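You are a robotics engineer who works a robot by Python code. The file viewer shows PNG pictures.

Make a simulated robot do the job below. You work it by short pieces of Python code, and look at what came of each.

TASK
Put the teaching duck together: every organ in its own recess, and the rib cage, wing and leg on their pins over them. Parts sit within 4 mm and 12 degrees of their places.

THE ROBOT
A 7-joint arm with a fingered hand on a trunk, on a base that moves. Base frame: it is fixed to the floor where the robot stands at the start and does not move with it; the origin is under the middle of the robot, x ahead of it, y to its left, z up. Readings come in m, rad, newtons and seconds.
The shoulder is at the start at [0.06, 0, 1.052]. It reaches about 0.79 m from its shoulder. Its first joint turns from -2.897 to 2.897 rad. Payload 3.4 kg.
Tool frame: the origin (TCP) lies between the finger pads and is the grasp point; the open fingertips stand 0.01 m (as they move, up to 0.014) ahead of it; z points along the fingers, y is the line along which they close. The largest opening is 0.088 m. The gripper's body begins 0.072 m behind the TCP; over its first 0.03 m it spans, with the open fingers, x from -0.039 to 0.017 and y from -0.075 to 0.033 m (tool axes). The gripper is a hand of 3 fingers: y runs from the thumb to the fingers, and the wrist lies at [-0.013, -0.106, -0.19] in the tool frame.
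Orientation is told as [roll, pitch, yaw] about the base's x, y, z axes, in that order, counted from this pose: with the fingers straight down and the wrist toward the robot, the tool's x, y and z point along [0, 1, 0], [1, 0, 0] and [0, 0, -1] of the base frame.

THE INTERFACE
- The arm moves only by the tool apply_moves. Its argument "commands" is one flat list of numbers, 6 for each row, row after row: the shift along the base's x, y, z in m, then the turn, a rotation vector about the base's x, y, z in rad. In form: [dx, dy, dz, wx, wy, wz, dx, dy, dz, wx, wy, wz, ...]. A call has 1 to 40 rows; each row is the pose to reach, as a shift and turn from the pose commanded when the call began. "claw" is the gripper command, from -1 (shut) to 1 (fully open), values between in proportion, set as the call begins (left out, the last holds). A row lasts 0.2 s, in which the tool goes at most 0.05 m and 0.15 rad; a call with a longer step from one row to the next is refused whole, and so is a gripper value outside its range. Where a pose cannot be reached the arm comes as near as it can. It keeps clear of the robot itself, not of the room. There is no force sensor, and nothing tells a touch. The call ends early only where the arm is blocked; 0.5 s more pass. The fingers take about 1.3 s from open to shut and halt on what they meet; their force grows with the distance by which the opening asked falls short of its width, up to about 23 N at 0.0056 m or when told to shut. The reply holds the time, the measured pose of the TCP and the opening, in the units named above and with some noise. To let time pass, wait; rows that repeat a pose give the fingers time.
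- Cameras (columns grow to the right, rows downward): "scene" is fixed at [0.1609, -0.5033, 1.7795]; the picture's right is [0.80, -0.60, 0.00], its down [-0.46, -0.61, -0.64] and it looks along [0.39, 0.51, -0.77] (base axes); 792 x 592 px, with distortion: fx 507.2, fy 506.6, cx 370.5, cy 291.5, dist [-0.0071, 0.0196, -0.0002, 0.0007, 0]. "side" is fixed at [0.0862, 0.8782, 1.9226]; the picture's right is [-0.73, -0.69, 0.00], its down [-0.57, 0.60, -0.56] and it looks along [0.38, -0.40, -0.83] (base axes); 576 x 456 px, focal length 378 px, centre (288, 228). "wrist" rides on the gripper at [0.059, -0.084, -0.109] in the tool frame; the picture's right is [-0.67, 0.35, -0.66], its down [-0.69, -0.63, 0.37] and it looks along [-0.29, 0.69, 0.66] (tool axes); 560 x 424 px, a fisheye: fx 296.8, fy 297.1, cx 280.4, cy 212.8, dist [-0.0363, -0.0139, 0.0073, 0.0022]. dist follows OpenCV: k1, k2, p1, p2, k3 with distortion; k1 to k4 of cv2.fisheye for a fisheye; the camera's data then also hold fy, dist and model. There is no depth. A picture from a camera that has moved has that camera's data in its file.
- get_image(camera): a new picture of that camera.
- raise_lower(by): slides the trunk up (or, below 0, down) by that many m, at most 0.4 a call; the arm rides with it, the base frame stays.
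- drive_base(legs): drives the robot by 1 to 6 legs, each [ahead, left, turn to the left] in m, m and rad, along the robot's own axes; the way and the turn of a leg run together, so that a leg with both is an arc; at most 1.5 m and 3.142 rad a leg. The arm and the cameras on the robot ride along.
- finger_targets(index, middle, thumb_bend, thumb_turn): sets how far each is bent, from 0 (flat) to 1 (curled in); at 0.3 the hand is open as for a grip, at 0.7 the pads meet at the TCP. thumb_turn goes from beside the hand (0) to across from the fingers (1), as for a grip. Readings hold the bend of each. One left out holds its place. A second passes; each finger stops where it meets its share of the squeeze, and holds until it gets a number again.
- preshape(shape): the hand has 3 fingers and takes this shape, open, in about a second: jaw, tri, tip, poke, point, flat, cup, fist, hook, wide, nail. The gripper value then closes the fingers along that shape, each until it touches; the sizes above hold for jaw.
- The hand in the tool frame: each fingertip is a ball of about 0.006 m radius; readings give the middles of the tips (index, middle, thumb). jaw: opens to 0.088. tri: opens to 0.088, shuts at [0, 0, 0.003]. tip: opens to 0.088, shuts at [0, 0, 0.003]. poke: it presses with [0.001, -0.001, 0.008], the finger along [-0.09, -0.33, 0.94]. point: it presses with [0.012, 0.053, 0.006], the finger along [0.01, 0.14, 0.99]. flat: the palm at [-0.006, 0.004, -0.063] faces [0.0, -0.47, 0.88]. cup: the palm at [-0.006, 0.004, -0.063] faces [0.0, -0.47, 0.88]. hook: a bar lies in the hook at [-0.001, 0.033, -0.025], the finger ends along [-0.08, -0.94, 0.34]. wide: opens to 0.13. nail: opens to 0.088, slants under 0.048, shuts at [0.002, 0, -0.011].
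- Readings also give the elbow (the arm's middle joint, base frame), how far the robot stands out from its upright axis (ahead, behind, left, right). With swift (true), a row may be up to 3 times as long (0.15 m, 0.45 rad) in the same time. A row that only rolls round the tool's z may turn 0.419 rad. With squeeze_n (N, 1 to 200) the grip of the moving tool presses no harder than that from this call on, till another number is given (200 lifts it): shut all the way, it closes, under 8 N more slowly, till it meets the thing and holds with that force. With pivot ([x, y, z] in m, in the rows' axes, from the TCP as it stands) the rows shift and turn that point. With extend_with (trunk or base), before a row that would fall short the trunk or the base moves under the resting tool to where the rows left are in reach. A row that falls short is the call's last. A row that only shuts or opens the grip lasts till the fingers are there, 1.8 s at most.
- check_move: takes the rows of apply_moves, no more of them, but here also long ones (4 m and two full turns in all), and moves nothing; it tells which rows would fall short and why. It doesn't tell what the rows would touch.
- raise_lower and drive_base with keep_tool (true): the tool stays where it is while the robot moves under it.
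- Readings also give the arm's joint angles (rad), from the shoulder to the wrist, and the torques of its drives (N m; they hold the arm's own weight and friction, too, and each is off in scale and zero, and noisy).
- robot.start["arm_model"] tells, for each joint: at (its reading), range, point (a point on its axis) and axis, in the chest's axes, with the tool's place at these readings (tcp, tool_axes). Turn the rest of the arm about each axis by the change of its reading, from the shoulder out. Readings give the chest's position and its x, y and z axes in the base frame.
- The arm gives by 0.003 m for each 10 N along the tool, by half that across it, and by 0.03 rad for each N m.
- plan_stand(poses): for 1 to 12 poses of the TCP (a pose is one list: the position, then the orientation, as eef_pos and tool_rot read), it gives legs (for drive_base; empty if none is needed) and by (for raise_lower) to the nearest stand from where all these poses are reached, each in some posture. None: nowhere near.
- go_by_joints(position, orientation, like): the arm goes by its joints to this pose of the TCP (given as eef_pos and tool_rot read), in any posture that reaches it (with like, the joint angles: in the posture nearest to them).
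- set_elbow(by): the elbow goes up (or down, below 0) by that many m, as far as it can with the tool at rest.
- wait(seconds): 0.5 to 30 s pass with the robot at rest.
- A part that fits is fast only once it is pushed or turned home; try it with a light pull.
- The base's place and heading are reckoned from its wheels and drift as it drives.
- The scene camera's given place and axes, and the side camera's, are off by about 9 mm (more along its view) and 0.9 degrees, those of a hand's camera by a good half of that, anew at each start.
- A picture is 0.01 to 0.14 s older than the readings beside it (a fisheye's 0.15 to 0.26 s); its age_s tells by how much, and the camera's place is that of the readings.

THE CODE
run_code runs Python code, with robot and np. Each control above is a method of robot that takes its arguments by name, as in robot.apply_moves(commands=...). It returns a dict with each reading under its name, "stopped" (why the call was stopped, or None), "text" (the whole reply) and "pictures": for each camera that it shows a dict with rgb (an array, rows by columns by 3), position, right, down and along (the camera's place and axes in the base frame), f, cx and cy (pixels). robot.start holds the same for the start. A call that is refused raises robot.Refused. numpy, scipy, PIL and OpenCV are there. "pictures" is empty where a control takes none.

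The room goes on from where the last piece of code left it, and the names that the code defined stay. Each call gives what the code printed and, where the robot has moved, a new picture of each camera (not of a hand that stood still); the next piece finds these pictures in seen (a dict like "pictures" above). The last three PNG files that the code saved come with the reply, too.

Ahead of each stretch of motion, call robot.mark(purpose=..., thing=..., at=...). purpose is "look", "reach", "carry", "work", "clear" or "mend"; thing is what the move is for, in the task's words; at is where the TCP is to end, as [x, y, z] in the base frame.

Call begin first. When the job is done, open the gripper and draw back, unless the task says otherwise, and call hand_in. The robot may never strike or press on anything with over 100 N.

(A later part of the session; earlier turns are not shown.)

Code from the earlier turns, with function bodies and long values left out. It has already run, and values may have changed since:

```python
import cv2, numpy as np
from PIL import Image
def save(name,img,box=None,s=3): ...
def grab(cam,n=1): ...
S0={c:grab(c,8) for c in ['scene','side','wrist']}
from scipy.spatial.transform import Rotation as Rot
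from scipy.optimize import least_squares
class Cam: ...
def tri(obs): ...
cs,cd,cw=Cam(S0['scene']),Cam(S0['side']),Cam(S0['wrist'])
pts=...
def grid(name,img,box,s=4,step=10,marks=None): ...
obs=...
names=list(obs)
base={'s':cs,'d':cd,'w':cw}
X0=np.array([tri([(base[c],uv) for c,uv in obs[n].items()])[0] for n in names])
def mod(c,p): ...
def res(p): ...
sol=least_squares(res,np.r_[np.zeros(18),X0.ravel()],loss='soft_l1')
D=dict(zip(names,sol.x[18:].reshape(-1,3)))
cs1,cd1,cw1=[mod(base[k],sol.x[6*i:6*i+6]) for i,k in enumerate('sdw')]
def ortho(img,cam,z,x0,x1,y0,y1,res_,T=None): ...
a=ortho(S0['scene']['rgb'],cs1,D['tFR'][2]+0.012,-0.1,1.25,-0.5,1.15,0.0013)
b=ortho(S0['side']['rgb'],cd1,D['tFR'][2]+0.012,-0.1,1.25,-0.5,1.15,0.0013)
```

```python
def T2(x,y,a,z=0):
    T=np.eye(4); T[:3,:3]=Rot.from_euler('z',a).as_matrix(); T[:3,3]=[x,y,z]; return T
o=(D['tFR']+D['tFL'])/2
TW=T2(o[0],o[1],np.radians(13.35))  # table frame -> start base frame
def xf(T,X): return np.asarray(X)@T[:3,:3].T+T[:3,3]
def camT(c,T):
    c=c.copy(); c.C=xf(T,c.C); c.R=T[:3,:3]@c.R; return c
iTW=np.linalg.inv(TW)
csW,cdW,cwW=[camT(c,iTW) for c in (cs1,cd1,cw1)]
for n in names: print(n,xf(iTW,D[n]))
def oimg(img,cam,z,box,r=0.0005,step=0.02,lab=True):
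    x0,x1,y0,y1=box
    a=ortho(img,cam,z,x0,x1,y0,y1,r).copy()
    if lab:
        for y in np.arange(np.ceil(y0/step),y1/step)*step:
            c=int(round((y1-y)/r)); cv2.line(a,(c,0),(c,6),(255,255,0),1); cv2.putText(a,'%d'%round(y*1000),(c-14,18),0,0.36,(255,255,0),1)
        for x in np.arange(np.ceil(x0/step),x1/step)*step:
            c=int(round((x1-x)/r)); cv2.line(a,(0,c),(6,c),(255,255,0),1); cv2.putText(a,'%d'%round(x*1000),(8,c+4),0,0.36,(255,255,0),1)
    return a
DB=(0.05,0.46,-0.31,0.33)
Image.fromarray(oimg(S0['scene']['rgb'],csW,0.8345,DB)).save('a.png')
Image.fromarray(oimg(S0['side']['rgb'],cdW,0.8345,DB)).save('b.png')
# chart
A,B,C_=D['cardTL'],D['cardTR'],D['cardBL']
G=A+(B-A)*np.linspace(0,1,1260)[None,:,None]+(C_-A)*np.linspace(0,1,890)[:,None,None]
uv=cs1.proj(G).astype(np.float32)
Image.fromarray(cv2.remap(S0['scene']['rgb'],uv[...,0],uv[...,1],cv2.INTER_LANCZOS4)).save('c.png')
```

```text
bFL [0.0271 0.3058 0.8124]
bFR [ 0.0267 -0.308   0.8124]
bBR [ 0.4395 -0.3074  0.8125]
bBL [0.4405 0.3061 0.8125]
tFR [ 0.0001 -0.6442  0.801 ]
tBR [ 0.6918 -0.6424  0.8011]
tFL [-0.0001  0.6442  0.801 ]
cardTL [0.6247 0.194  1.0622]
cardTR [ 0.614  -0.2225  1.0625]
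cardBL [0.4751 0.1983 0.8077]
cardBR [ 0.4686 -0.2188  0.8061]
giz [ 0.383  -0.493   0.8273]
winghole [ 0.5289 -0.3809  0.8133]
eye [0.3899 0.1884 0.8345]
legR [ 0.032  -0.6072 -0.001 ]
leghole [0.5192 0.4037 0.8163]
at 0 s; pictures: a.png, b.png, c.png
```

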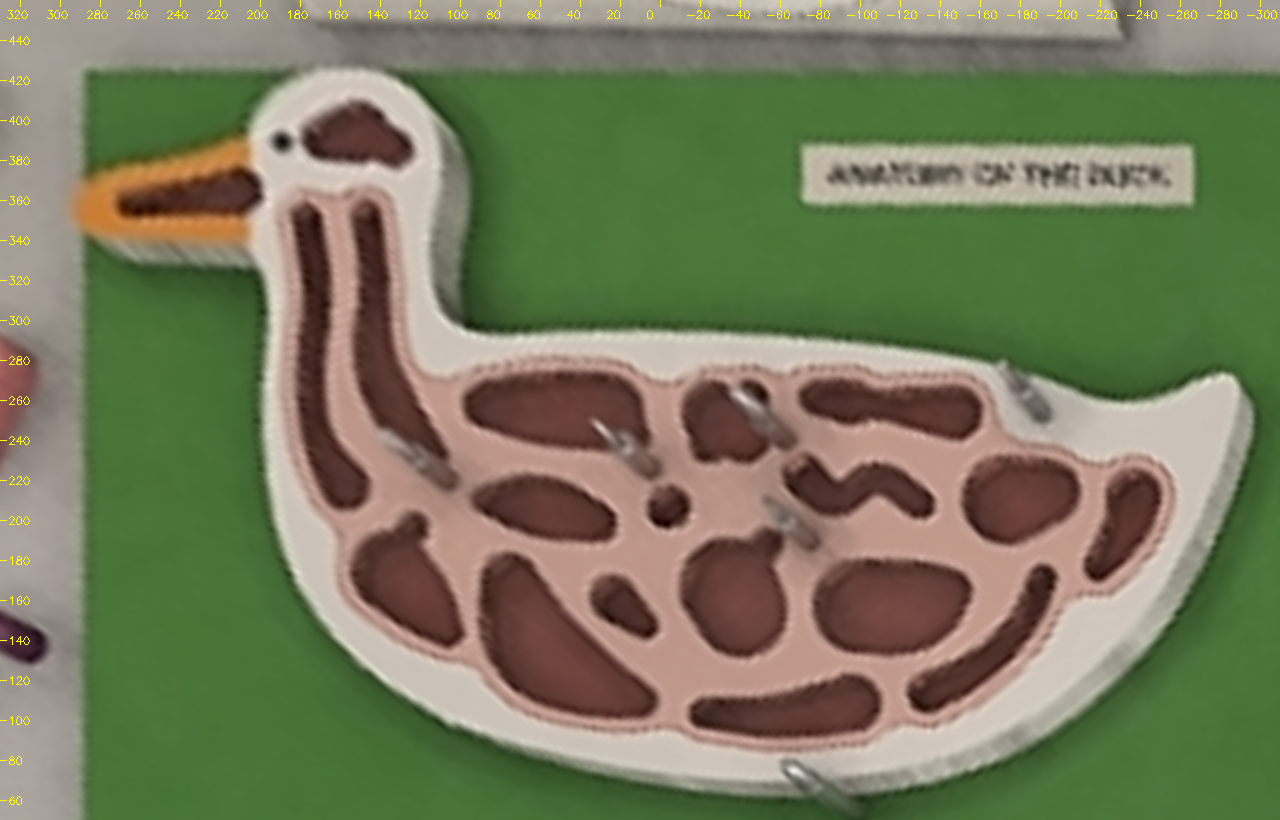

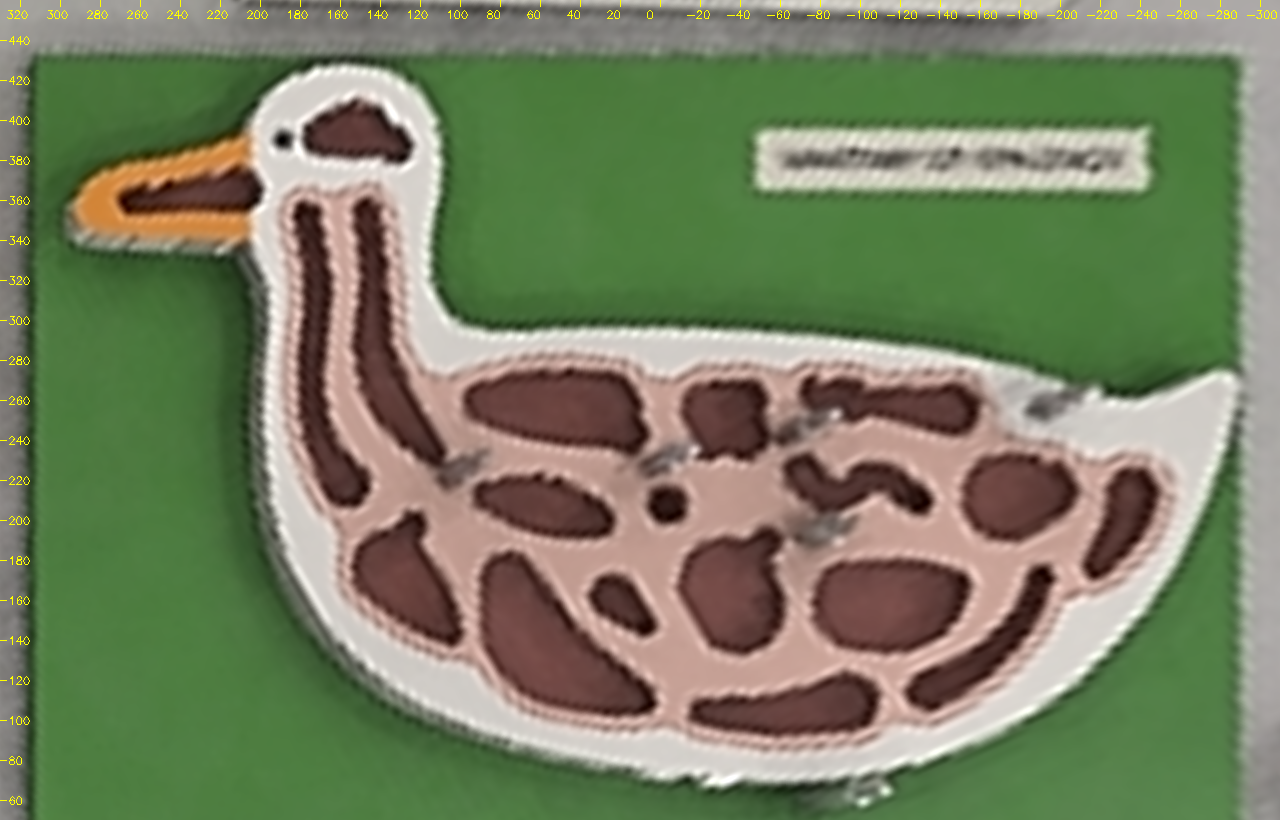

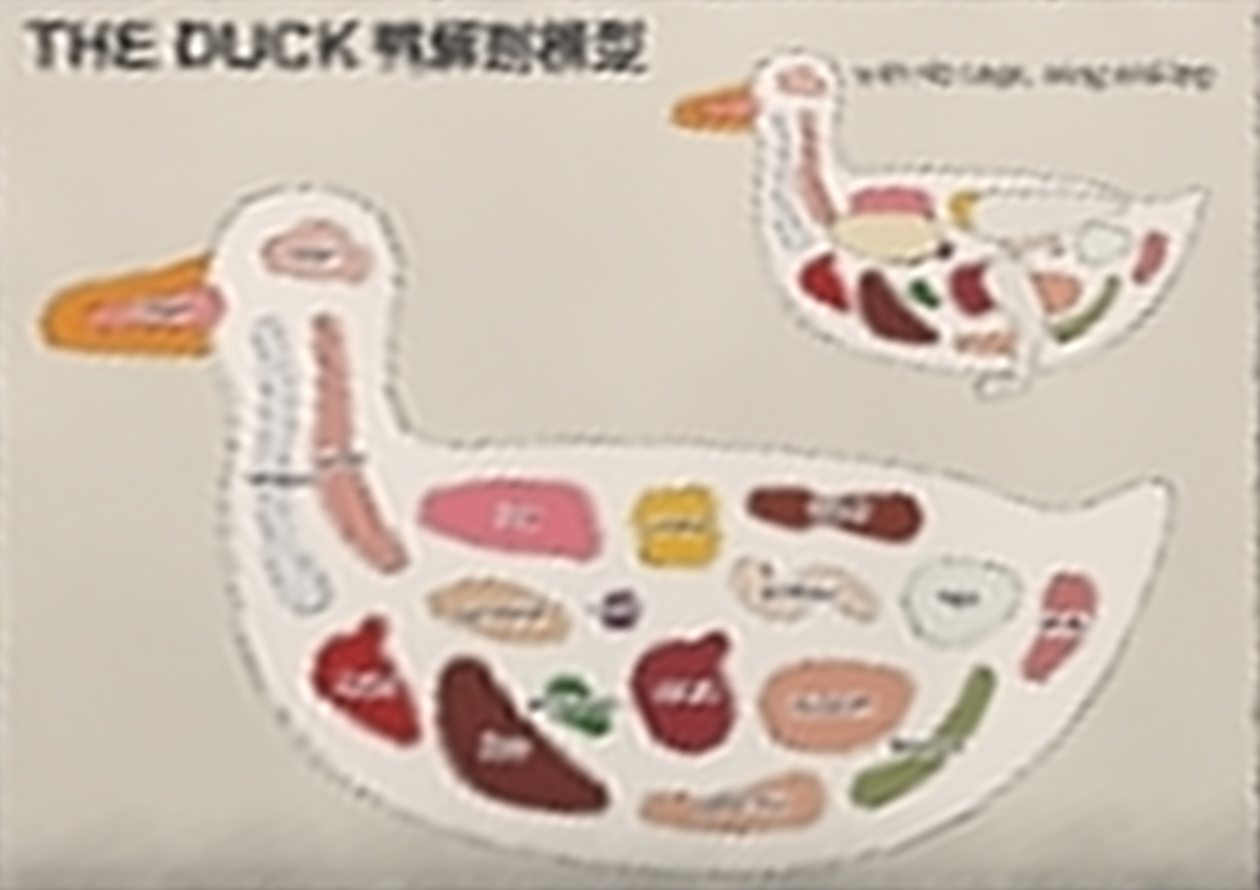

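```python
from scipy import ndimage as ndi
RB=(0.0,0.70,-0.66,-0.24); LB=(0.0,0.70,0.22,0.66)
a=np.hstack([oimg(S0['scene']['rgb'],csW,0.815,RB,0.0007,0.04),oimg(S0['side']['rgb'],cdW,0.815,RB,0.0007,0.04)])
b=np.hstack([oimg(S0['scene']['rgb'],csW,0.815,LB,0.0007,0.04),oimg(S0['side']['rgb'],cdW,0.815,LB,0.0007,0.04)])
Image.fromarray(a).save('a.png');Image.fromarray(b).save('b.png')
seeds={'tongue':(0.364,0.22),'brain':(0.392,0.152),'trachea':(0.28,0.173),'gullet':(0.285,0.143),'lung':(0.256,0.05),'ovary':(0.248,-0.028),'kidney':(0.255,-0.14),'provent':(0.206,0.057),'spleen':(0.207,-0.004),'oviduct':(0.212,-0.085),'egg':(0.21,-0.18),'cloaca':(0.2,-0.233),'heart':(0.17,0.127),'liver':(0.135,0.06),'gall':(0.158,0.02),'gizzard':(0.162,-0.036),'gut':(0.157,-0.115),'caecum':(0.135,-0.17),'duodenum':(0.105,-0.07)}
r_=0.0005
oa=oimg(S0['scene']['f32'],csW,0.8345,DB,lab=False); ob=oimg(S0['side']['f32'],cdW,0.8345,DB,lab=False)
g=ndi.gaussian_filter((oa[...,1]+ob[...,1])/2,1.5)
lab,n=ndi.label(g<105)
vis=np.ascontiguousarray(((oa+ob)/2).clip(0,255).astype(np.uint8))
OUT0={}
for k,(x,y) in seeds.items():
    l=lab[int((DB[1]-x)/r_),int((DB[3]-y)/r_)]
    m=ndi.binary_fill_holes(lab==l); m=ndi.binary_opening(m,np.ones((3,3)),iterations=3)
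    c=max(cv2.findContours(m.astype(np.uint8),cv2.RETR_EXTERNAL,cv2.CHAIN_APPROX_NONE)[0],key=len)[:,0,:].astype(float)
    c=ndi.gaussian_filter1d(c,2,axis=0,mode='wrap')
    OUT0[k]=np.c_[DB[1]-c[:,1]*r_,DB[3]-c[:,0]*r_]
    cv2.polylines(vis,[c.round().astype(np.int32)],True,(0,255,255),1)
    print(k,np.round(np.array(cv2.minAreaRect((OUT0[k]*1000).astype(np.float32))[1]),1))
Image.fromarray(vis).save('c.png')
```

```text
tongue [25.  72.5]
brain [54.2 28.8]
trachea [155.   29.5]
gullet [152.1  36. ]
lung [106.7  45.4]
ovary [45.9 52.2]
kidney [91.8 27. ]
provent [73.4 30.3]
spleen [20.5 21. ]
oviduct [53.2 65.1]
egg [58.5 44. ]
cloaca [27.1 60.4]
heart [70.8 45.3]
liver [111.5  50.6]
gall [38.6 23.1]
gizzard [53.2 65.1]
gut [78.9 47.8]
caecum [25.7 97.8]
duodenum [29.2 95.5]
at 0 s; pictures: a.png, b.png, c.png
```

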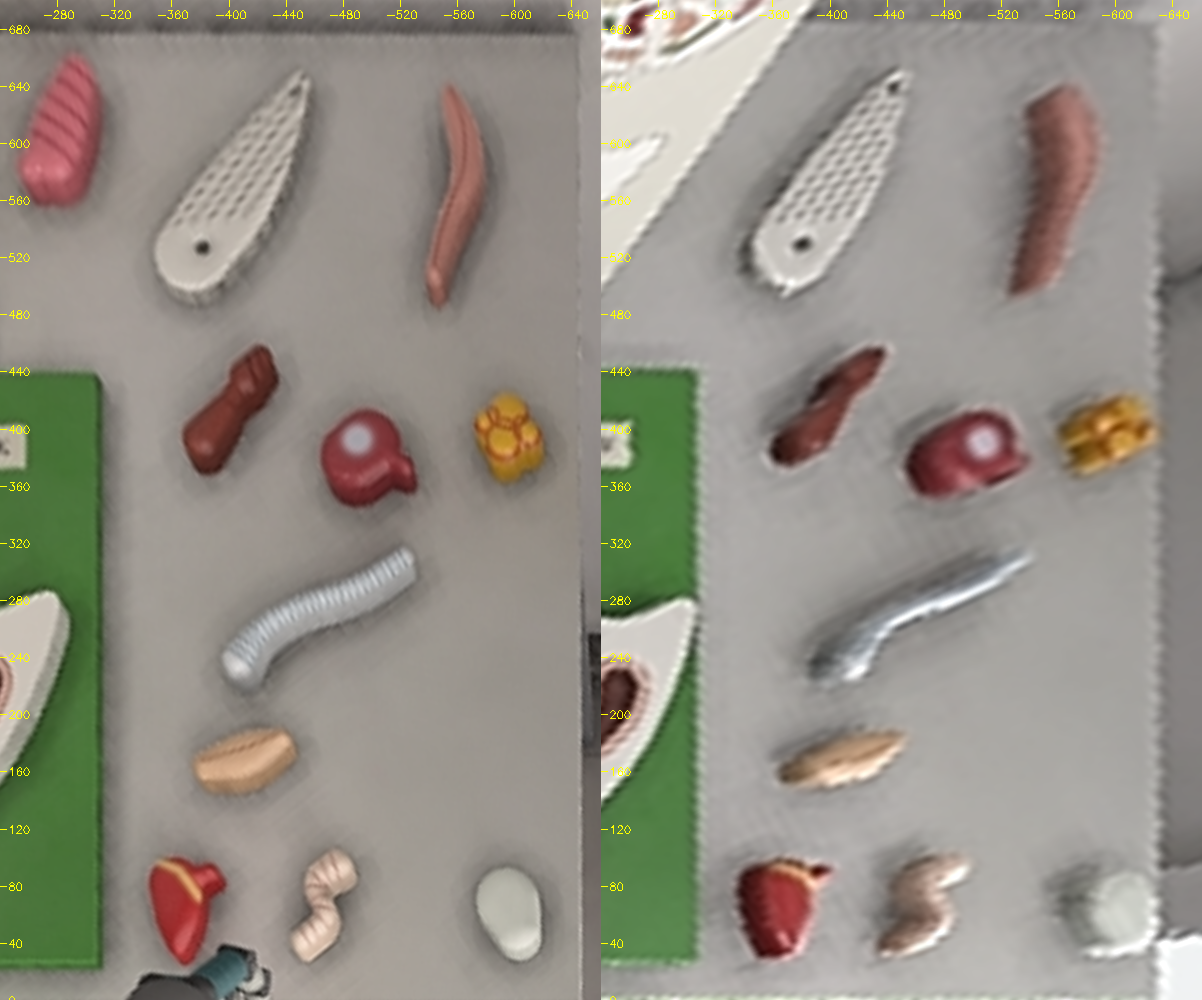

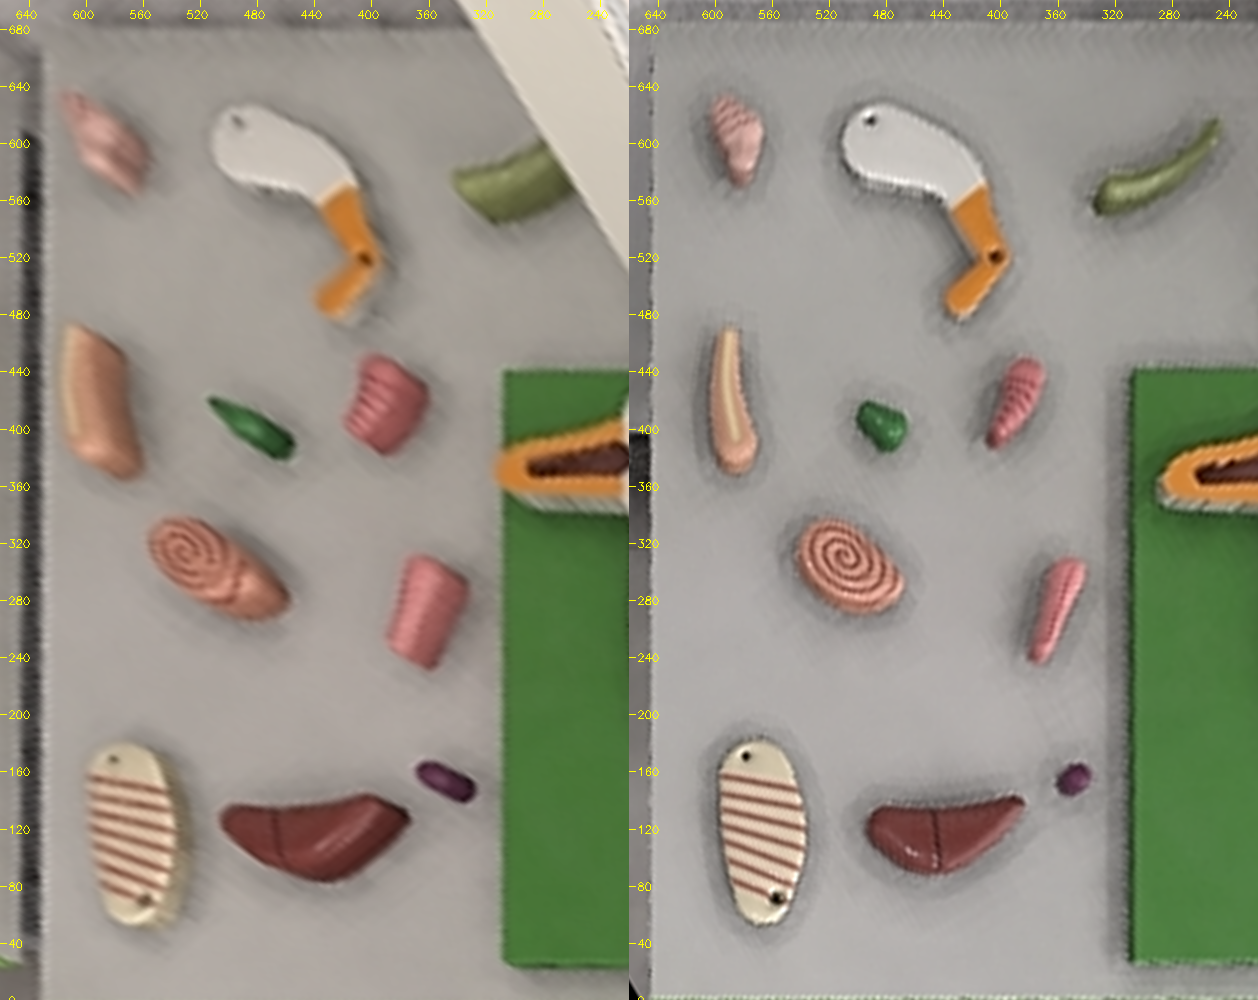

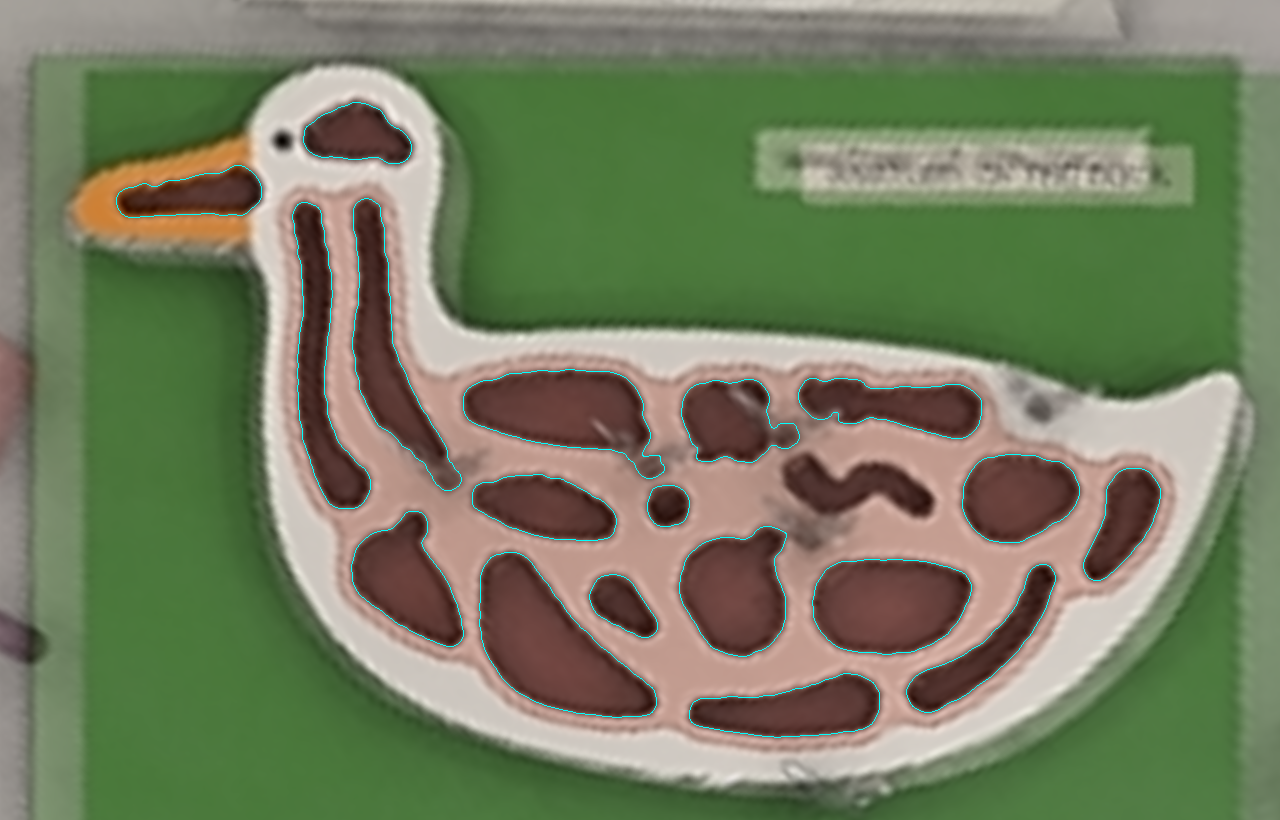

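```python
print('wall corner',csW.onz(np.array([668.,487]),0.0),'back wall foot',csW.onz(np.array([531.,424]),0.0),'side wall foot',csW.onz(np.array([[640.,540],[620,585]]),0.0), cdW.onz(np.array([[402.,200],[460,223]]),0.0))
print('leg feet',csW.onz(np.array([[435.,562],[194,356],[46,223]]),0.0))
AM=robot.start['arm_model']
q0=np.array(AM['at']); JP=np.array(AM['point']); JA=np.array(AM['axis']); JA/=np.linalg.norm(JA,axis=1,keepdims=True); JR=np.array(AM['range'])
M0=np.eye(4); u,_,vt=np.linalg.svd(np.array(AM['tool_axes']).T); M0[:3,:3]=u@vt; M0[:3,3]=AM['tcp']
def rodr(a,t):
    K=np.array([[0,-a[2],a[1]],[a[2],0,-a[0]],[-a[1],a[0],0]]); return np.eye(3)+np.sin(t)*K+(1-np.cos(t))*K@K
def fk(q,full=False):
    T=np.eye(4); Ps=[];As=[]
    for i in range(7):
        Ps.append(T[:3,:3]@JP[i]+T[:3,3]); As.append(T[:3,:3]@JA[i])
        E=np.eye(4); E[:3,:3]=rodr(JA[i],q[i]-q0[i]); E[:3,3]=JP[i]-E[:3,:3]@JP[i]; T=T@E
    T=T@M0
    return (T,np.array(Ps),np.array(As)) if full else T
R0=np.array([[0,1,0],[1,0,0],[0,0,-1.]]).T
def Rtool(rpy): return Rot.from_euler('xyz',rpy).as_matrix()@R0
def rpy_of(R): return Rot.from_matrix(R@R0.T).as_euler('xyz')
def pose(p,rpy):
    T=np.eye(4); T[:3,:3]=Rtool(rpy); T[:3,3]=p; return T
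def ik(Tt,q,it=60):
    q=np.array(q,float)
    for k in range(it):
        T,Ps,As=fk(q,True); e=np.r_[Tt[:3,3]-T[:3,3],0.2*Rot.from_matrix(Tt[:3,:3]@T[:3,:3].T).as_rotvec()]
        if np.linalg.norm(e)<1e-4: break
        J=np.vstack([np.cross(As,T[:3,3]-Ps).T,0.2*As.T]); dq=J.T@np.linalg.solve(J@J.T+1e-4*np.eye(6),e)
        q=np.clip(q+dq*min(1,0.3/np.abs(dq).max()),JR[:,0],JR[:,1])
    return q,np.linalg.norm(e)
print(fk(np.zeros(7),True))
# camera position noise
ps=[robot.get_image(camera='wrist')['pictures']['wrist'] for i in range(4)]
for p in ps: print(p['position'],p['right'],p['along'],p['age_s'])
print(robot.check_move(commands=[0.1,0.3,-0.1,0,0,0]))
# deck box overlay
def box(c,x0,x1,y0,y1,z0,z1):
    return np.array([[x,y,z] for x in(x0,x1) for y in (y0,y1) for z in (z0,z1)])
def drawbox(img,cam,Bx,bx,s):
    im=grid(None,img,bx,s,20); uv=(cam.proj(Bx)-bx[:2]+.5)*s-.5
    for i in range(8):
        for j in (1,2,4):
            if not i&j: cv2.line(im,tuple(uv[i].round().astype(int).tolist()),tuple(uv[i|j].round().astype(int).tolist()),(0,255,255),1)
    return im
Bx=box(0,-0.10,0.168,-0.095,0.185,0.83,0.89)
Image.fromarray(drawbox(S0['scene']['rgb'],cs1,Bx,(0,380,320,592),4)).save('a.png')
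Image.fromarray(drawbox(S0['side']['rgb'],cd1,Bx,(380,190,576,400),5)).save('b.png')
```

```text
wall corner [ 0.7237 -1.0987 -0.    ] back wall foot [ 0.6396 -0.6266 -0.    ] side wall foot [[ 0.4986 -1.0863  0.    ]
 [ 0.335  -1.0853  0.    ]] [[ 0.0399 -1.0094  0.    ]
 [-0.334  -1.0205  0.    ]]
leg feet [[ 0.0312 -0.6112  0.    ]
 [ 0.041   0.6036 -0.    ]
 [ 0.0767  1.8616  0.    ]]
(array([[ 0.0002, -0.7982,  0.6023,  0.091 ],
       [ 1.    ,  0.0001, -0.0002,  0.0124],
       [ 0.0001,  0.6023,  0.7982,  0.7865],
       [ 0.    ,  0.    ,  0.    ,  1.    ]]), array([[ 0.0607, -0.0002, -0.1532],
       [ 0.0608, -0.0002,  0.0003],
       [ 0.0608, -0.0003,  0.0784],
       [ 0.0952, -0.0003,  0.2606],
       [ 0.0611, -0.0003,  0.36  ],
       [ 0.0612, -0.0004,  0.5713],
       [ 0.0612, -0.0003,  0.6412]]), array([[-0.0007,  0.0002, -1.    ],
       [ 0.0001,  1.    ,  0.0002],
       [ 0.0007, -0.0002,  1.    ],
       [ 0.0002,  1.    ,  0.0001],
       [ 0.0006, -0.0002,  1.    ],
       [ 0.0002,  1.    ,  0.0001],
       [ 0.0007, -0.0002,  1.    ]]))
[ 0.202  -0.2134  1.2611] [ 0.3498 -0.6686  0.6562] [ 0.6951 -0.2843 -0.6603] 0.176
[ 0.202  -0.2134  1.2611] [ 0.3498 -0.6686  0.6562] [ 0.6951 -0.2843 -0.6603] 0.176
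[ 0.202  -0.2134  1.2611] [ 0.3498 -0.6686  0.6562] [ 0.6951 -0.2843 -0.6603] 0.176
[ 0.202  -0.2134  1.2611] [ 0.3498 -0.6686  0.6562] [ 0.6951 -0.2843 -0.6603] 0.176
{'stopped': None, 'text': 'every row is in reach\nfingertips at the last pose, as now bent (base frame): [[0.435, 0.033, 1.049], [0.436, 0.019, 1.048], [0.336, 0.028, 1.05]]', 'every row is in reach': '', 'fingertips at the last pose, as now bent (base frame)': [[0.435, 0.033, 1.049], [0.436, 0.019, 1.048], [0.336, 0.028, 1.05]], 'pictures': {}}
at 0 s; pictures: scene, wrist, side, a.png, b.png
```

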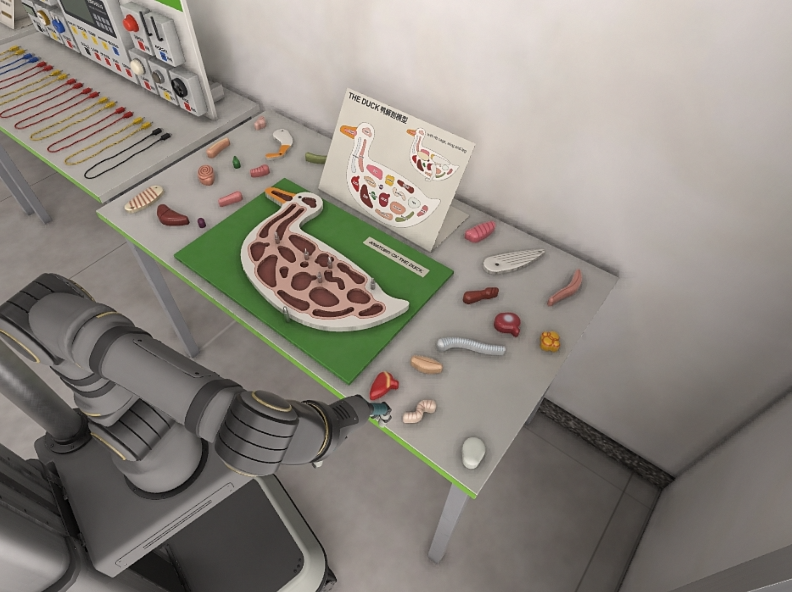

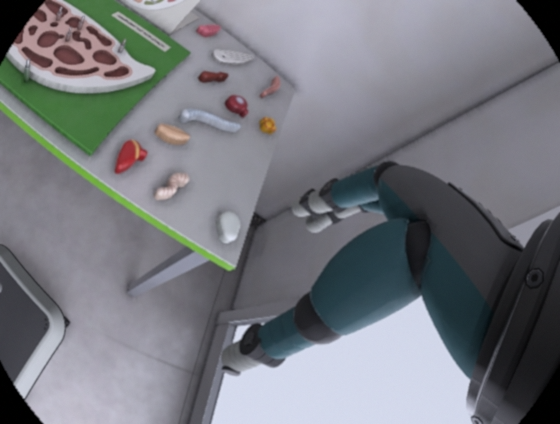

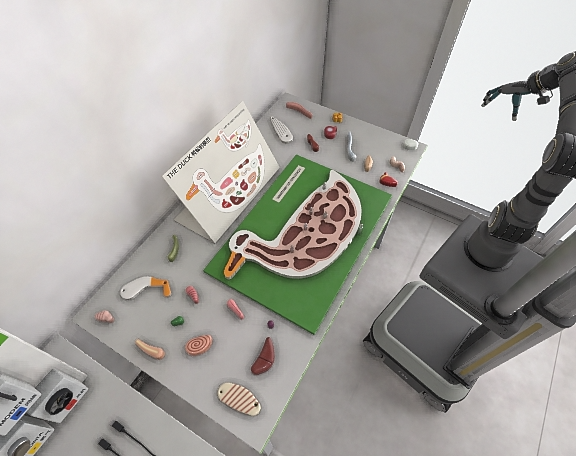

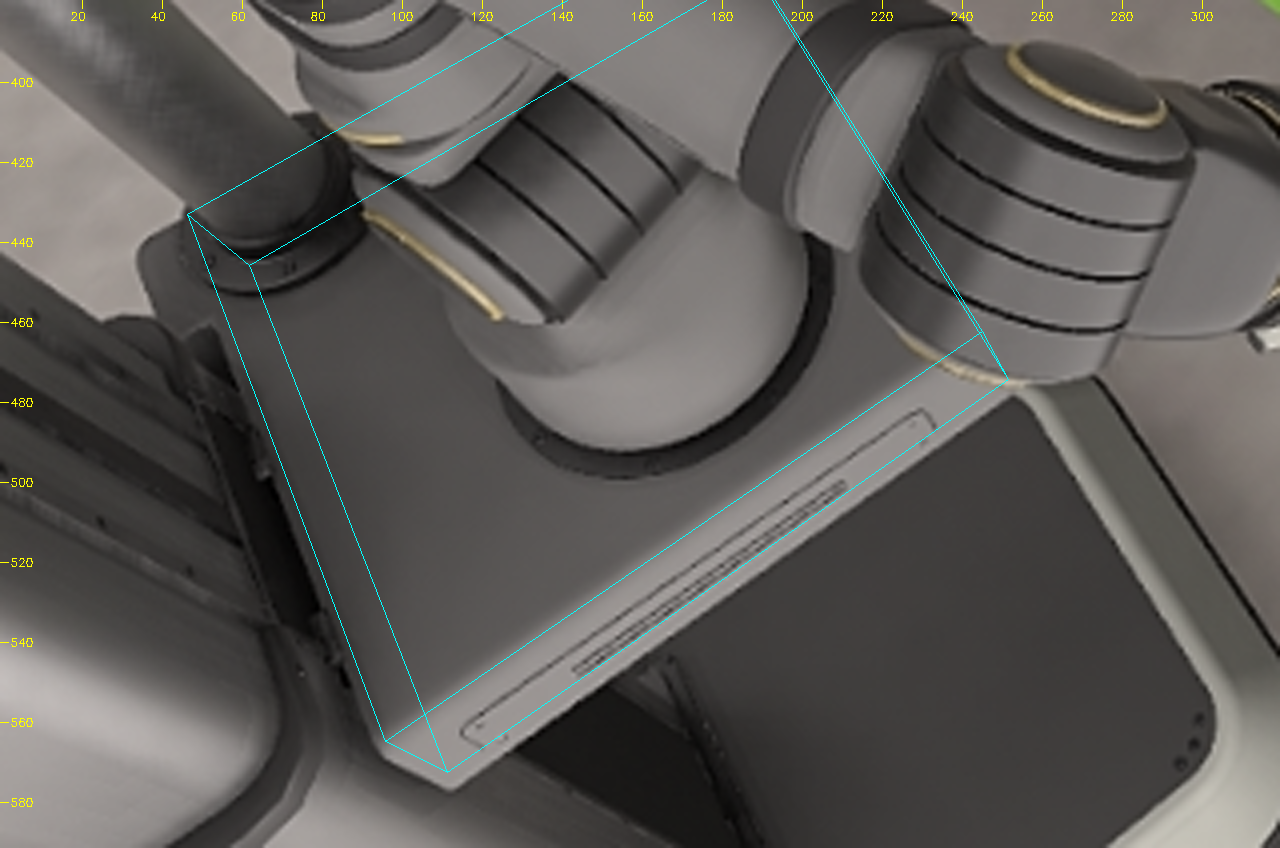

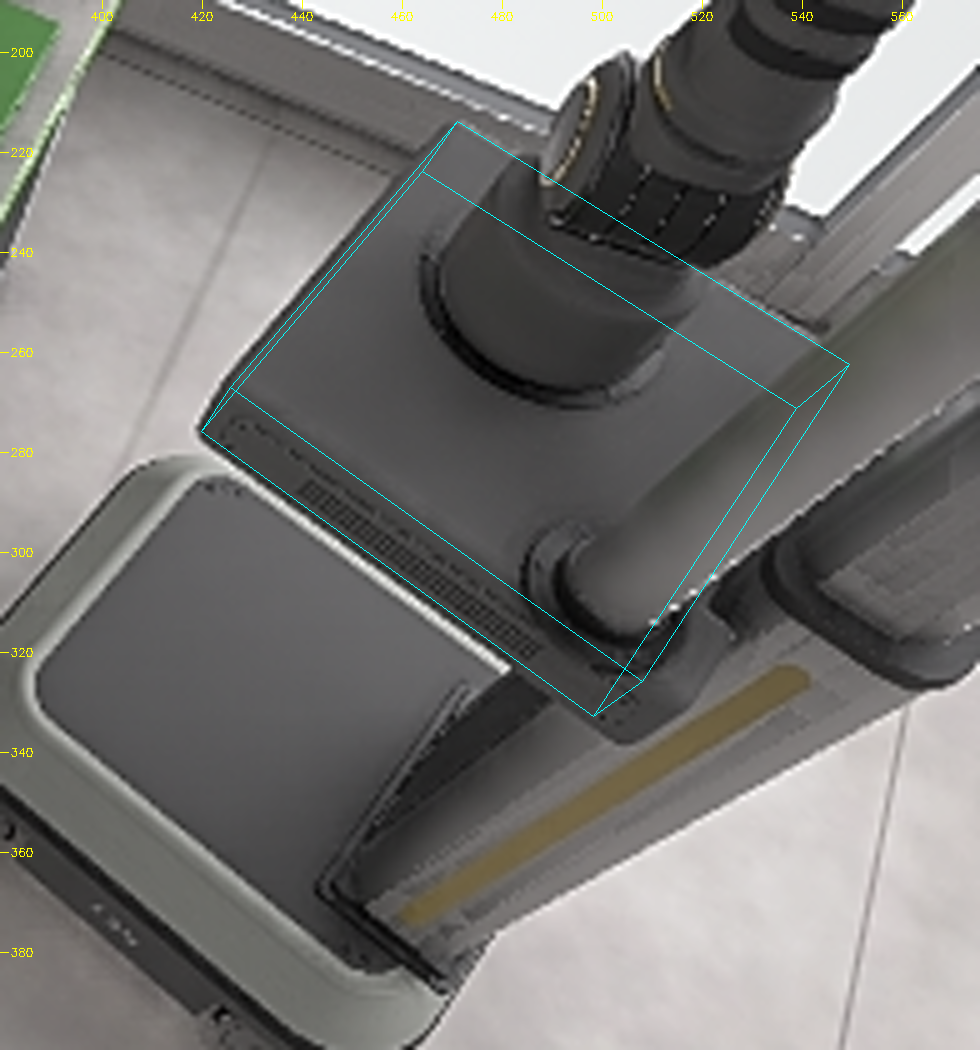

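```python
LOG=[]
def rd(r): return {k:v for k,v in r.items() if k not in('pictures','text')}
def show(r):
    print({k:r.get(k) for k in ['stopped','time','eef_pos','tool_rot','width','joint angles','robot x, y, heading','chest position']})
def leg_to(Tcur,Ttar):
    d=np.linalg.inv(Tcur)@Ttar; th=np.arctan2(d[1,0],d[0,0])
    if abs(th)<1e-6: return [float(d[0,3]),float(d[1,3]),0.]
    V=np.array([[np.sin(th),-(1-np.cos(th))],[1-np.cos(th),np.sin(th)]])/th
    v=np.linalg.solve(V,d[:2,3]); return [float(v[0]),float(v[1]),float(th)]
Tb=TW@T2(-0.18,-0.25,0)
L=leg_to(np.eye(4),Tb); print(L,Tb[:2,3])
tcp_end=xf(Tb,[0.286,-0.271,1.211])
robot.mark(purpose='reach',thing='organs on the right of the duck',at=[float(v) for v in tcp_end])
r=robot.raise_lower(by=0.06); show(r); LOG.append(rd(r))
r=robot.drive_base(legs=[L]); print(r['text']); LOG.append(rd(r)); print(r['pictures'].keys())
```

```text
[0.21311663825969523, -0.05929909129061712, 0.23300145514124296] [ 0.2181 -0.034 ]
{'stopped': None, 'time': 1.4, 'eef_pos': [0.284, -0.2713, 1.2103], 'tool_rot': [-0.003, -0.002, 0.002], 'width': 0.0876, 'joint angles': [1.185, -0.143, 0.01, 1.738, 0.613, 1.314, -1.265], 'robot x, y, heading': [-0.0018, 0.0007, 0.004], 'chest position': [-0.0012, 0.0005, 1.1113]}
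time: 3.4
eef_pos: [0.5591, -0.2325, 1.2115]
tool_rot: [-0.002, -0.001, 0.231]
width: 0.0876
shape: jaw
bend: [0.3, 0.3, 0.3, 0.97]
fingertips: [[0.0046, 0.049, 0.0016], [-0.0086, 0.0498, 0.0036], [-0.0006, -0.0497, 0.0006]]
joint angles: [1.185, -0.141, 0.01, 1.738, 0.613, 1.316, -1.265]
joint torques: [0.25, -4.77, 0.08, -5.11, 0.55, -0.14, 0.03]
elbow: [0.2746, -0.017, 1.3755]
trunk travel left (down, up): [-0.585, 0.005]
robot x, y, heading: [0.2163, -0.0317, 0.233]
stands out: [0.349, 0.268, 0.263, 0.328]
chest position: [0.2186, -0.0337, 1.1121]
chest axes: [[0.9733, 0.2294, 0.0005], [-0.2294, 0.9733, -0.0002], [-0.0005, 0.0001, 1.0]]
dict_keys([])
at 3 s; pictures: scene, wrist, side
```

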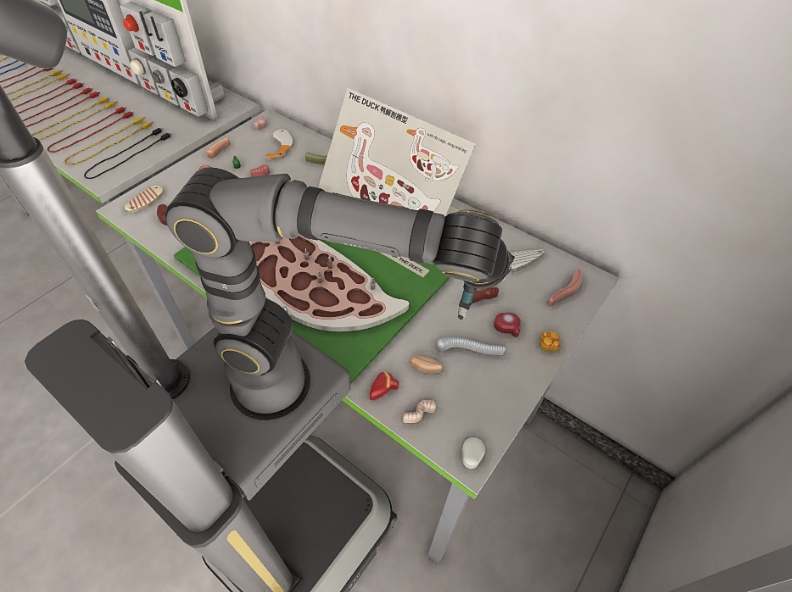

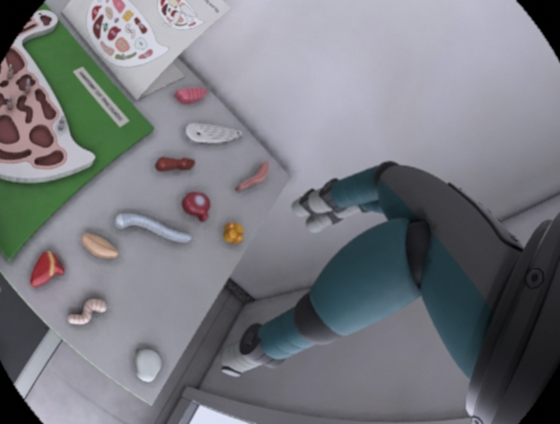

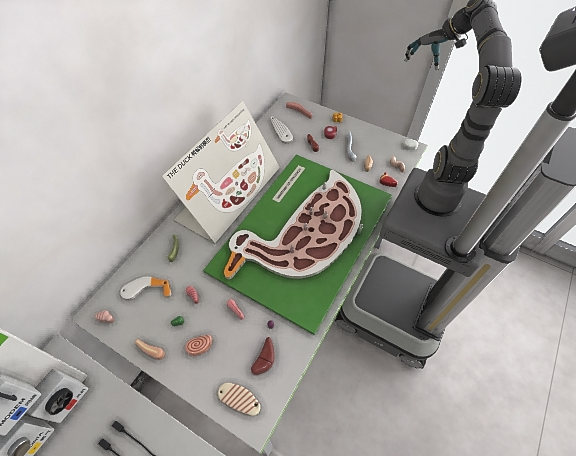

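```python
VIEWS=[]
LAST=r
def snap(tag,n=6,cam='wrist'):
    p=grab(cam,n); v={'tag':tag,'p':p,'img':p['f32'],'rgb':p['rgb'],'cam0':Cam(p),'read':rd(LAST),'cmd':CMD.copy(),'stand':STAND,'claw':CLAW}
    v['i']=len(VIEWS); VIEWS.append(v); return v
STAND=1; CLAW=1.0
TB=TW.copy()   # table frame -> base (odometry) frame
CMD=pose([0.5591,-0.2325,1.2115],[0,0,0.2314])
def cur():
    T=np.linalg.inv(TB)@CMD; return np.r_[T[:3,3],rpy_of(T[:3,:3])[2]]
def wrap(a): return (a+np.pi)%(2*np.pi)-np.pi
def path(way,vmax=0.045,wmax=0.135,blend=0.03,vend=0.012,vstart=0.012,acc=0.012):
    # way: (x,y,z,yaw) points in the table frame, first is the start; corners are rounded
    W=np.array(way,float); k=vmax/wmax; Q=W*[1,1,1,k]
    def nrm(d): return np.maximum(np.linalg.norm(d[...,:3],axis=-1),np.abs(d[...,3]))
    pts=[Q[0]]
    for i in range(1,len(Q)-1):
        b=blend if np.isscalar(blend) else blend[i-1]
        la,lb=nrm(Q[i]-Q[i-1]),nrm(Q[i+1]-Q[i]); 
        if la<1e-6 or lb<1e-6: continue
        A=Q[i]+(Q[i-1]-Q[i])*min(b/la,0.5); B=Q[i]+(Q[i+1]-Q[i])*min(b/lb,0.5)
        for t in np.linspace(0,1,12): pts.append((1-t)**2*A+2*t*(1-t)*Q[i]+t*t*B)
    pts.append(Q[-1]); pts=np.array(pts); s=np.r_[0,np.cumsum(nrm(np.diff(pts,axis=0)))]; Lh=s[-1]
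    if Lh<1e-6: return W[-1:]
    g=np.linspace(0,Lh,400); v=np.minimum(vmax,np.minimum(np.sqrt(vstart**2+2*acc*g),np.sqrt(vend**2+2*acc*(Lh-g))))
    t=np.r_[0,np.cumsum(np.diff(g)/((v[1:]+v[:-1])/2))]; n=int(np.ceil(t[-1]-1e-6))
    ss=np.interp(np.arange(1,n+1)/n*t[-1],t,g)
    return np.array([np.interp(ss,s,pts[:,j]) for j in range(4)]).T/[1,1,1,k]
def rows_of(Pth,C0=None):
    C0=CMD if C0 is None else C0
    out=[];Ts=[]
    for p in Pth:
        T=TB@pose(p[:3],[0,0,p[3]]); Ts.append(T)
        out+=list(T[:3,3]-C0[:3,3])+list(Rot.from_matrix(T[:3,:3]@C0[:3,:3].T).as_rotvec())
    return [float(v) for v in out],Ts
def run(Pth,claw=None,quiet=False,**kw):
    global CMD,LAST,CLAW
    assert len(Pth)<=40,len(Pth)
    rows,Ts=rows_of(Pth)
    if claw is not None: kw['claw']=float(claw)
    r=robot.apply_moves(commands=rows,**kw); CMD=Ts[-1]; LAST=r
    if claw is not None: CLAW=claw
    d=rd(r); d['cmd']=CMD.copy(); d['claw']=CLAW; d['stand']=STAND; LOG.append(d)
    e=np.array(r['eef_pos'])-CMD[:3,3]; er=Rot.from_matrix(Rtool(r['tool_rot'])@CMD[:3,:3].T).as_rotvec()
    if not quiet: print('t',r['time'],'rows',len(Pth),'stop',r['stopped'],'err mm',np.round(e*1000,1),'rot',np.round(er,3),'w',r['width'],'q',r['joint angles'],'chest z',r['chest position'][2])
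    if r['stopped'] or np.linalg.norm(e)>0.008: print(r['text'])
    return r
def chk(Pth):
    rows,_=rows_of(Pth); return robot.check_move(commands=rows)['text']
def mark(purpose,thing,p): robot.mark(purpose=purpose,thing=thing,at=[float(v) for v in xf(TB,np.array(p[:3]))])
rad=np.radians; deg=np.degrees
v=snap('R1 high')
print(cur())
A=[0.27,-0.22,0.96,rad(-5)]
P_=path([cur(),A]); print(chk(P_))
mark('look','recesses of the duck',A); r=run(P_); v=snap('lookA')
save('a.png',v['rgb'],None,2)
print(r['pictures'].keys())
```

```text
[ 0.106  -0.5218  1.2115 -0.0016]
every row is in reach
fingertips at the last pose, as now bent (base frame): [[0.697, 0.111, 0.958], [0.7, 0.097, 0.957], [0.6, 0.091, 0.959]]
t 6.5 rows 12 stop None err mm [ 0.4  1.  -0.8] rot [-0.004 -0.002  0.006] w 0.0876 q [2.073, -0.176, 2.142, 2.356, 0.412, 0.056, -0.201] chest z 1.1119
dict_keys([])
at 6 s; pictures: scene, wrist, side, a.png
```

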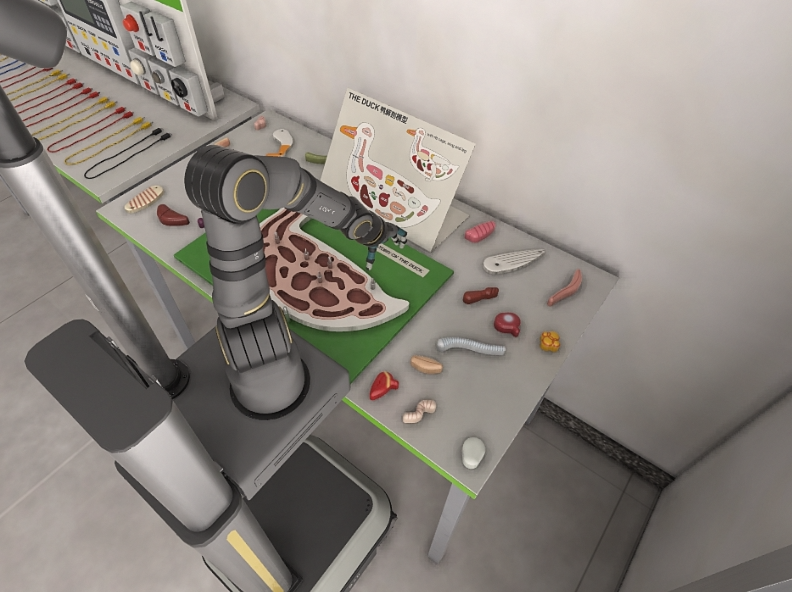

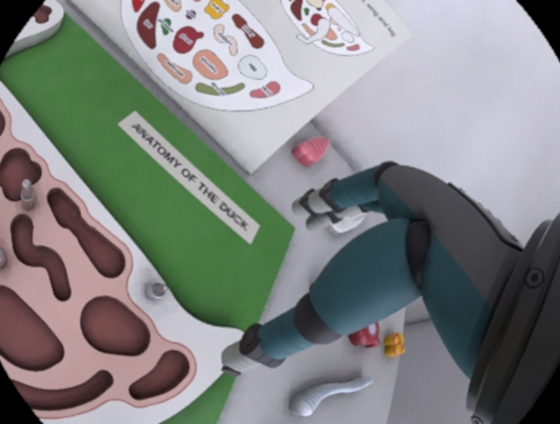

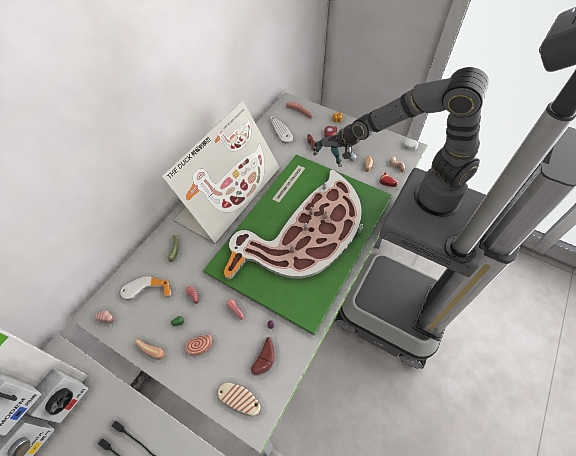

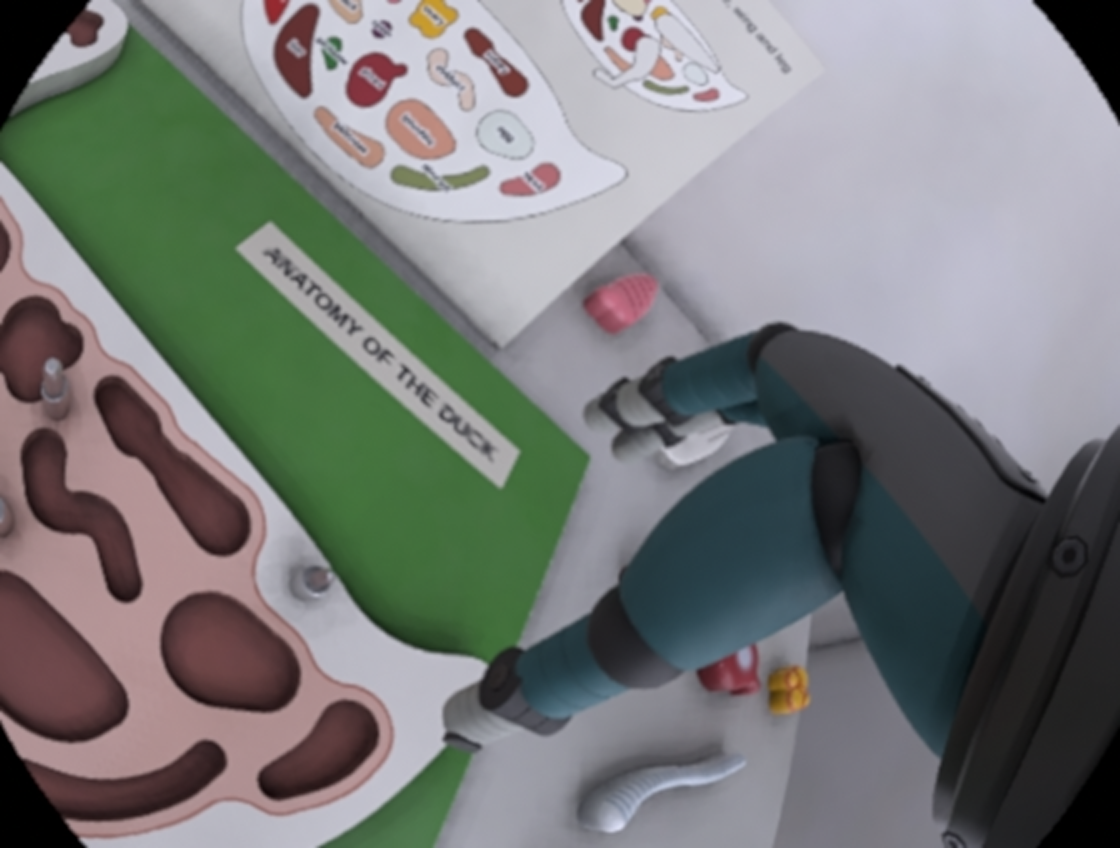

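```python
# nominal hand-eye from the readings
def Tof(c):
    T=np.eye(4); T[:3,:3]=c.R; T[:3,3]=c.C; return T
for v in VIEWS:
    Tr=pose(v['read']['eef_pos'],v['read']['tool_rot'])
    for nm,Tt in (('read',Tr),('cmd',v['cmd'])):
        X=np.linalg.inv(Tt)@Tof(v['cam0']); print(nm,X[:3,3],X[:3,0],X[:3,2])
Tr=pose(robot.start['eef_pos'],robot.start['tool_rot']); X=np.linalg.inv(Tr)@Tof(cw); print(X[:3,3],X[:3,0],X[:3,2])
HE=X.copy()
def wcam(Ttool,he=None):
    T=Ttool@(HE if he is None else he); c=cw.copy(); c.R=T[:3,:3]; c.C=T[:3,3]; return c
def P4(p): return pose(p[:3],[0,0,p[3]])
def sim(p):
    c=wcam(P4(p)); im=(VIEWS[0]['rgb']//2).copy()
    for k,o in OUT0.items():
        cv2.polylines(im,[c.proj(np.c_[o,np.full(len(o),0.8345)]).round().astype(np.int32)],True,(0,255,255),1)
    return im
Bp=[0.16,0.0,0.96,rad(35)]; Cp=[0.29,0.16,0.96,rad(60)]
Image.fromarray(np.vstack([np.hstack([sim(A),sim(Bp)]),np.hstack([sim(Cp),sim([0.22,0.1,0.96,rad(60)])])])).save('a.png')
def chestT():
    T=np.eye(4); ax=np.array(LAST['chest axes']); yaw=np.arctan2(ax[0,1],ax[0,0]); return T2(*LAST['chest position'][:2],yaw,LAST['chest position'][2])
def ik_up(p,j6=1,Tc=None):
    Tc=chestT() if Tc is None else Tc
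    Tt=np.linalg.inv(Tc)@TB@P4(p); w=xf(Tt,[-0.013,-0.106,-0.19])-JP[1]; az=np.arctan2(w[1],w[0]); best=None
    for q5 in (-2,-1,0,1,2):
      for q7 in (-2,0,2):
        q,e=ik(Tt,[-az,0.5,0,1.8,q5,0.6*j6,q7])
        # pull the elbow upright
        for k in range(8):
            q[2]*=0.5; q,e=ik(Tt,q)
        if e<1e-3 and q[5]*j6>0 and (best is None or np.abs(q[2:]).sum()<np.abs(best[2:]).sum()): best=q
    return best
qa=np.array(LAST['joint angles'])
for j6 in (1,-1):
    qb=ik_up(Bp,j6); print(qb)
    if qb is not None:
        print(np.array([xf(np.linalg.inv(TB)@chestT(),fk(qa+(qb-qa)*t)[:3,3]) for t in np.linspace(0,1,7)]))
print(chk(path([cur(),Bp,Cp])))
```

```text
read [ 0.0596 -0.0824 -0.1081] [-0.6697  0.3498 -0.6551] [-0.2832  0.6952  0.6607]
cmd [ 0.0598 -0.0825 -0.1079] [-0.6686  0.3488 -0.6568] [-0.2848  0.6958  0.6594]
read [ 0.0595 -0.0835 -0.1094] [-0.6698  0.3466 -0.6567] [-0.2862  0.6955  0.659 ]
cmd [ 0.0603 -0.0834 -0.1083] [-0.665   0.3501 -0.6597] [-0.2845  0.698   0.6572]
[ 0.0567 -0.0831 -0.1101] [-0.6713  0.3485 -0.6542] [-0.2838  0.6945  0.6612]
[-1.6457  0.0759 -0.923   2.4193 -0.5067  0.0395  0.6314]
[[ 0.2701 -0.2195  0.96  ]
 [ 0.2717 -0.1746  0.9907]
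 [ 0.2616 -0.128   1.0064]
 [ 0.2414 -0.085   1.0037]
 [ 0.2143 -0.0491  0.9875]
 [ 0.1854 -0.0219  0.969 ]
 [ 0.16   -0.      0.96  ]]
[-0.7302  0.0466  0.0026  2.4188  2.003  -0.0802 -1.9086]
[[ 0.2701 -0.2195  0.96  ]
 [ 0.2732 -0.1727  0.9851]
 [ 0.2663 -0.1269  1.0016]
 [ 0.25   -0.0851  1.006 ]
 [ 0.2257 -0.0491  0.9981]
 [ 0.1949 -0.0204  0.9808]
 [ 0.16   -0.      0.96  ]]
every row is in reach
fingertips at the last pose, as now bent (base frame): [[0.59, 0.521, 0.958], [0.604, 0.518, 0.957], [0.567, 0.425, 0.959]]
at 6 s; pictures: scene, wrist, side, a.png
```

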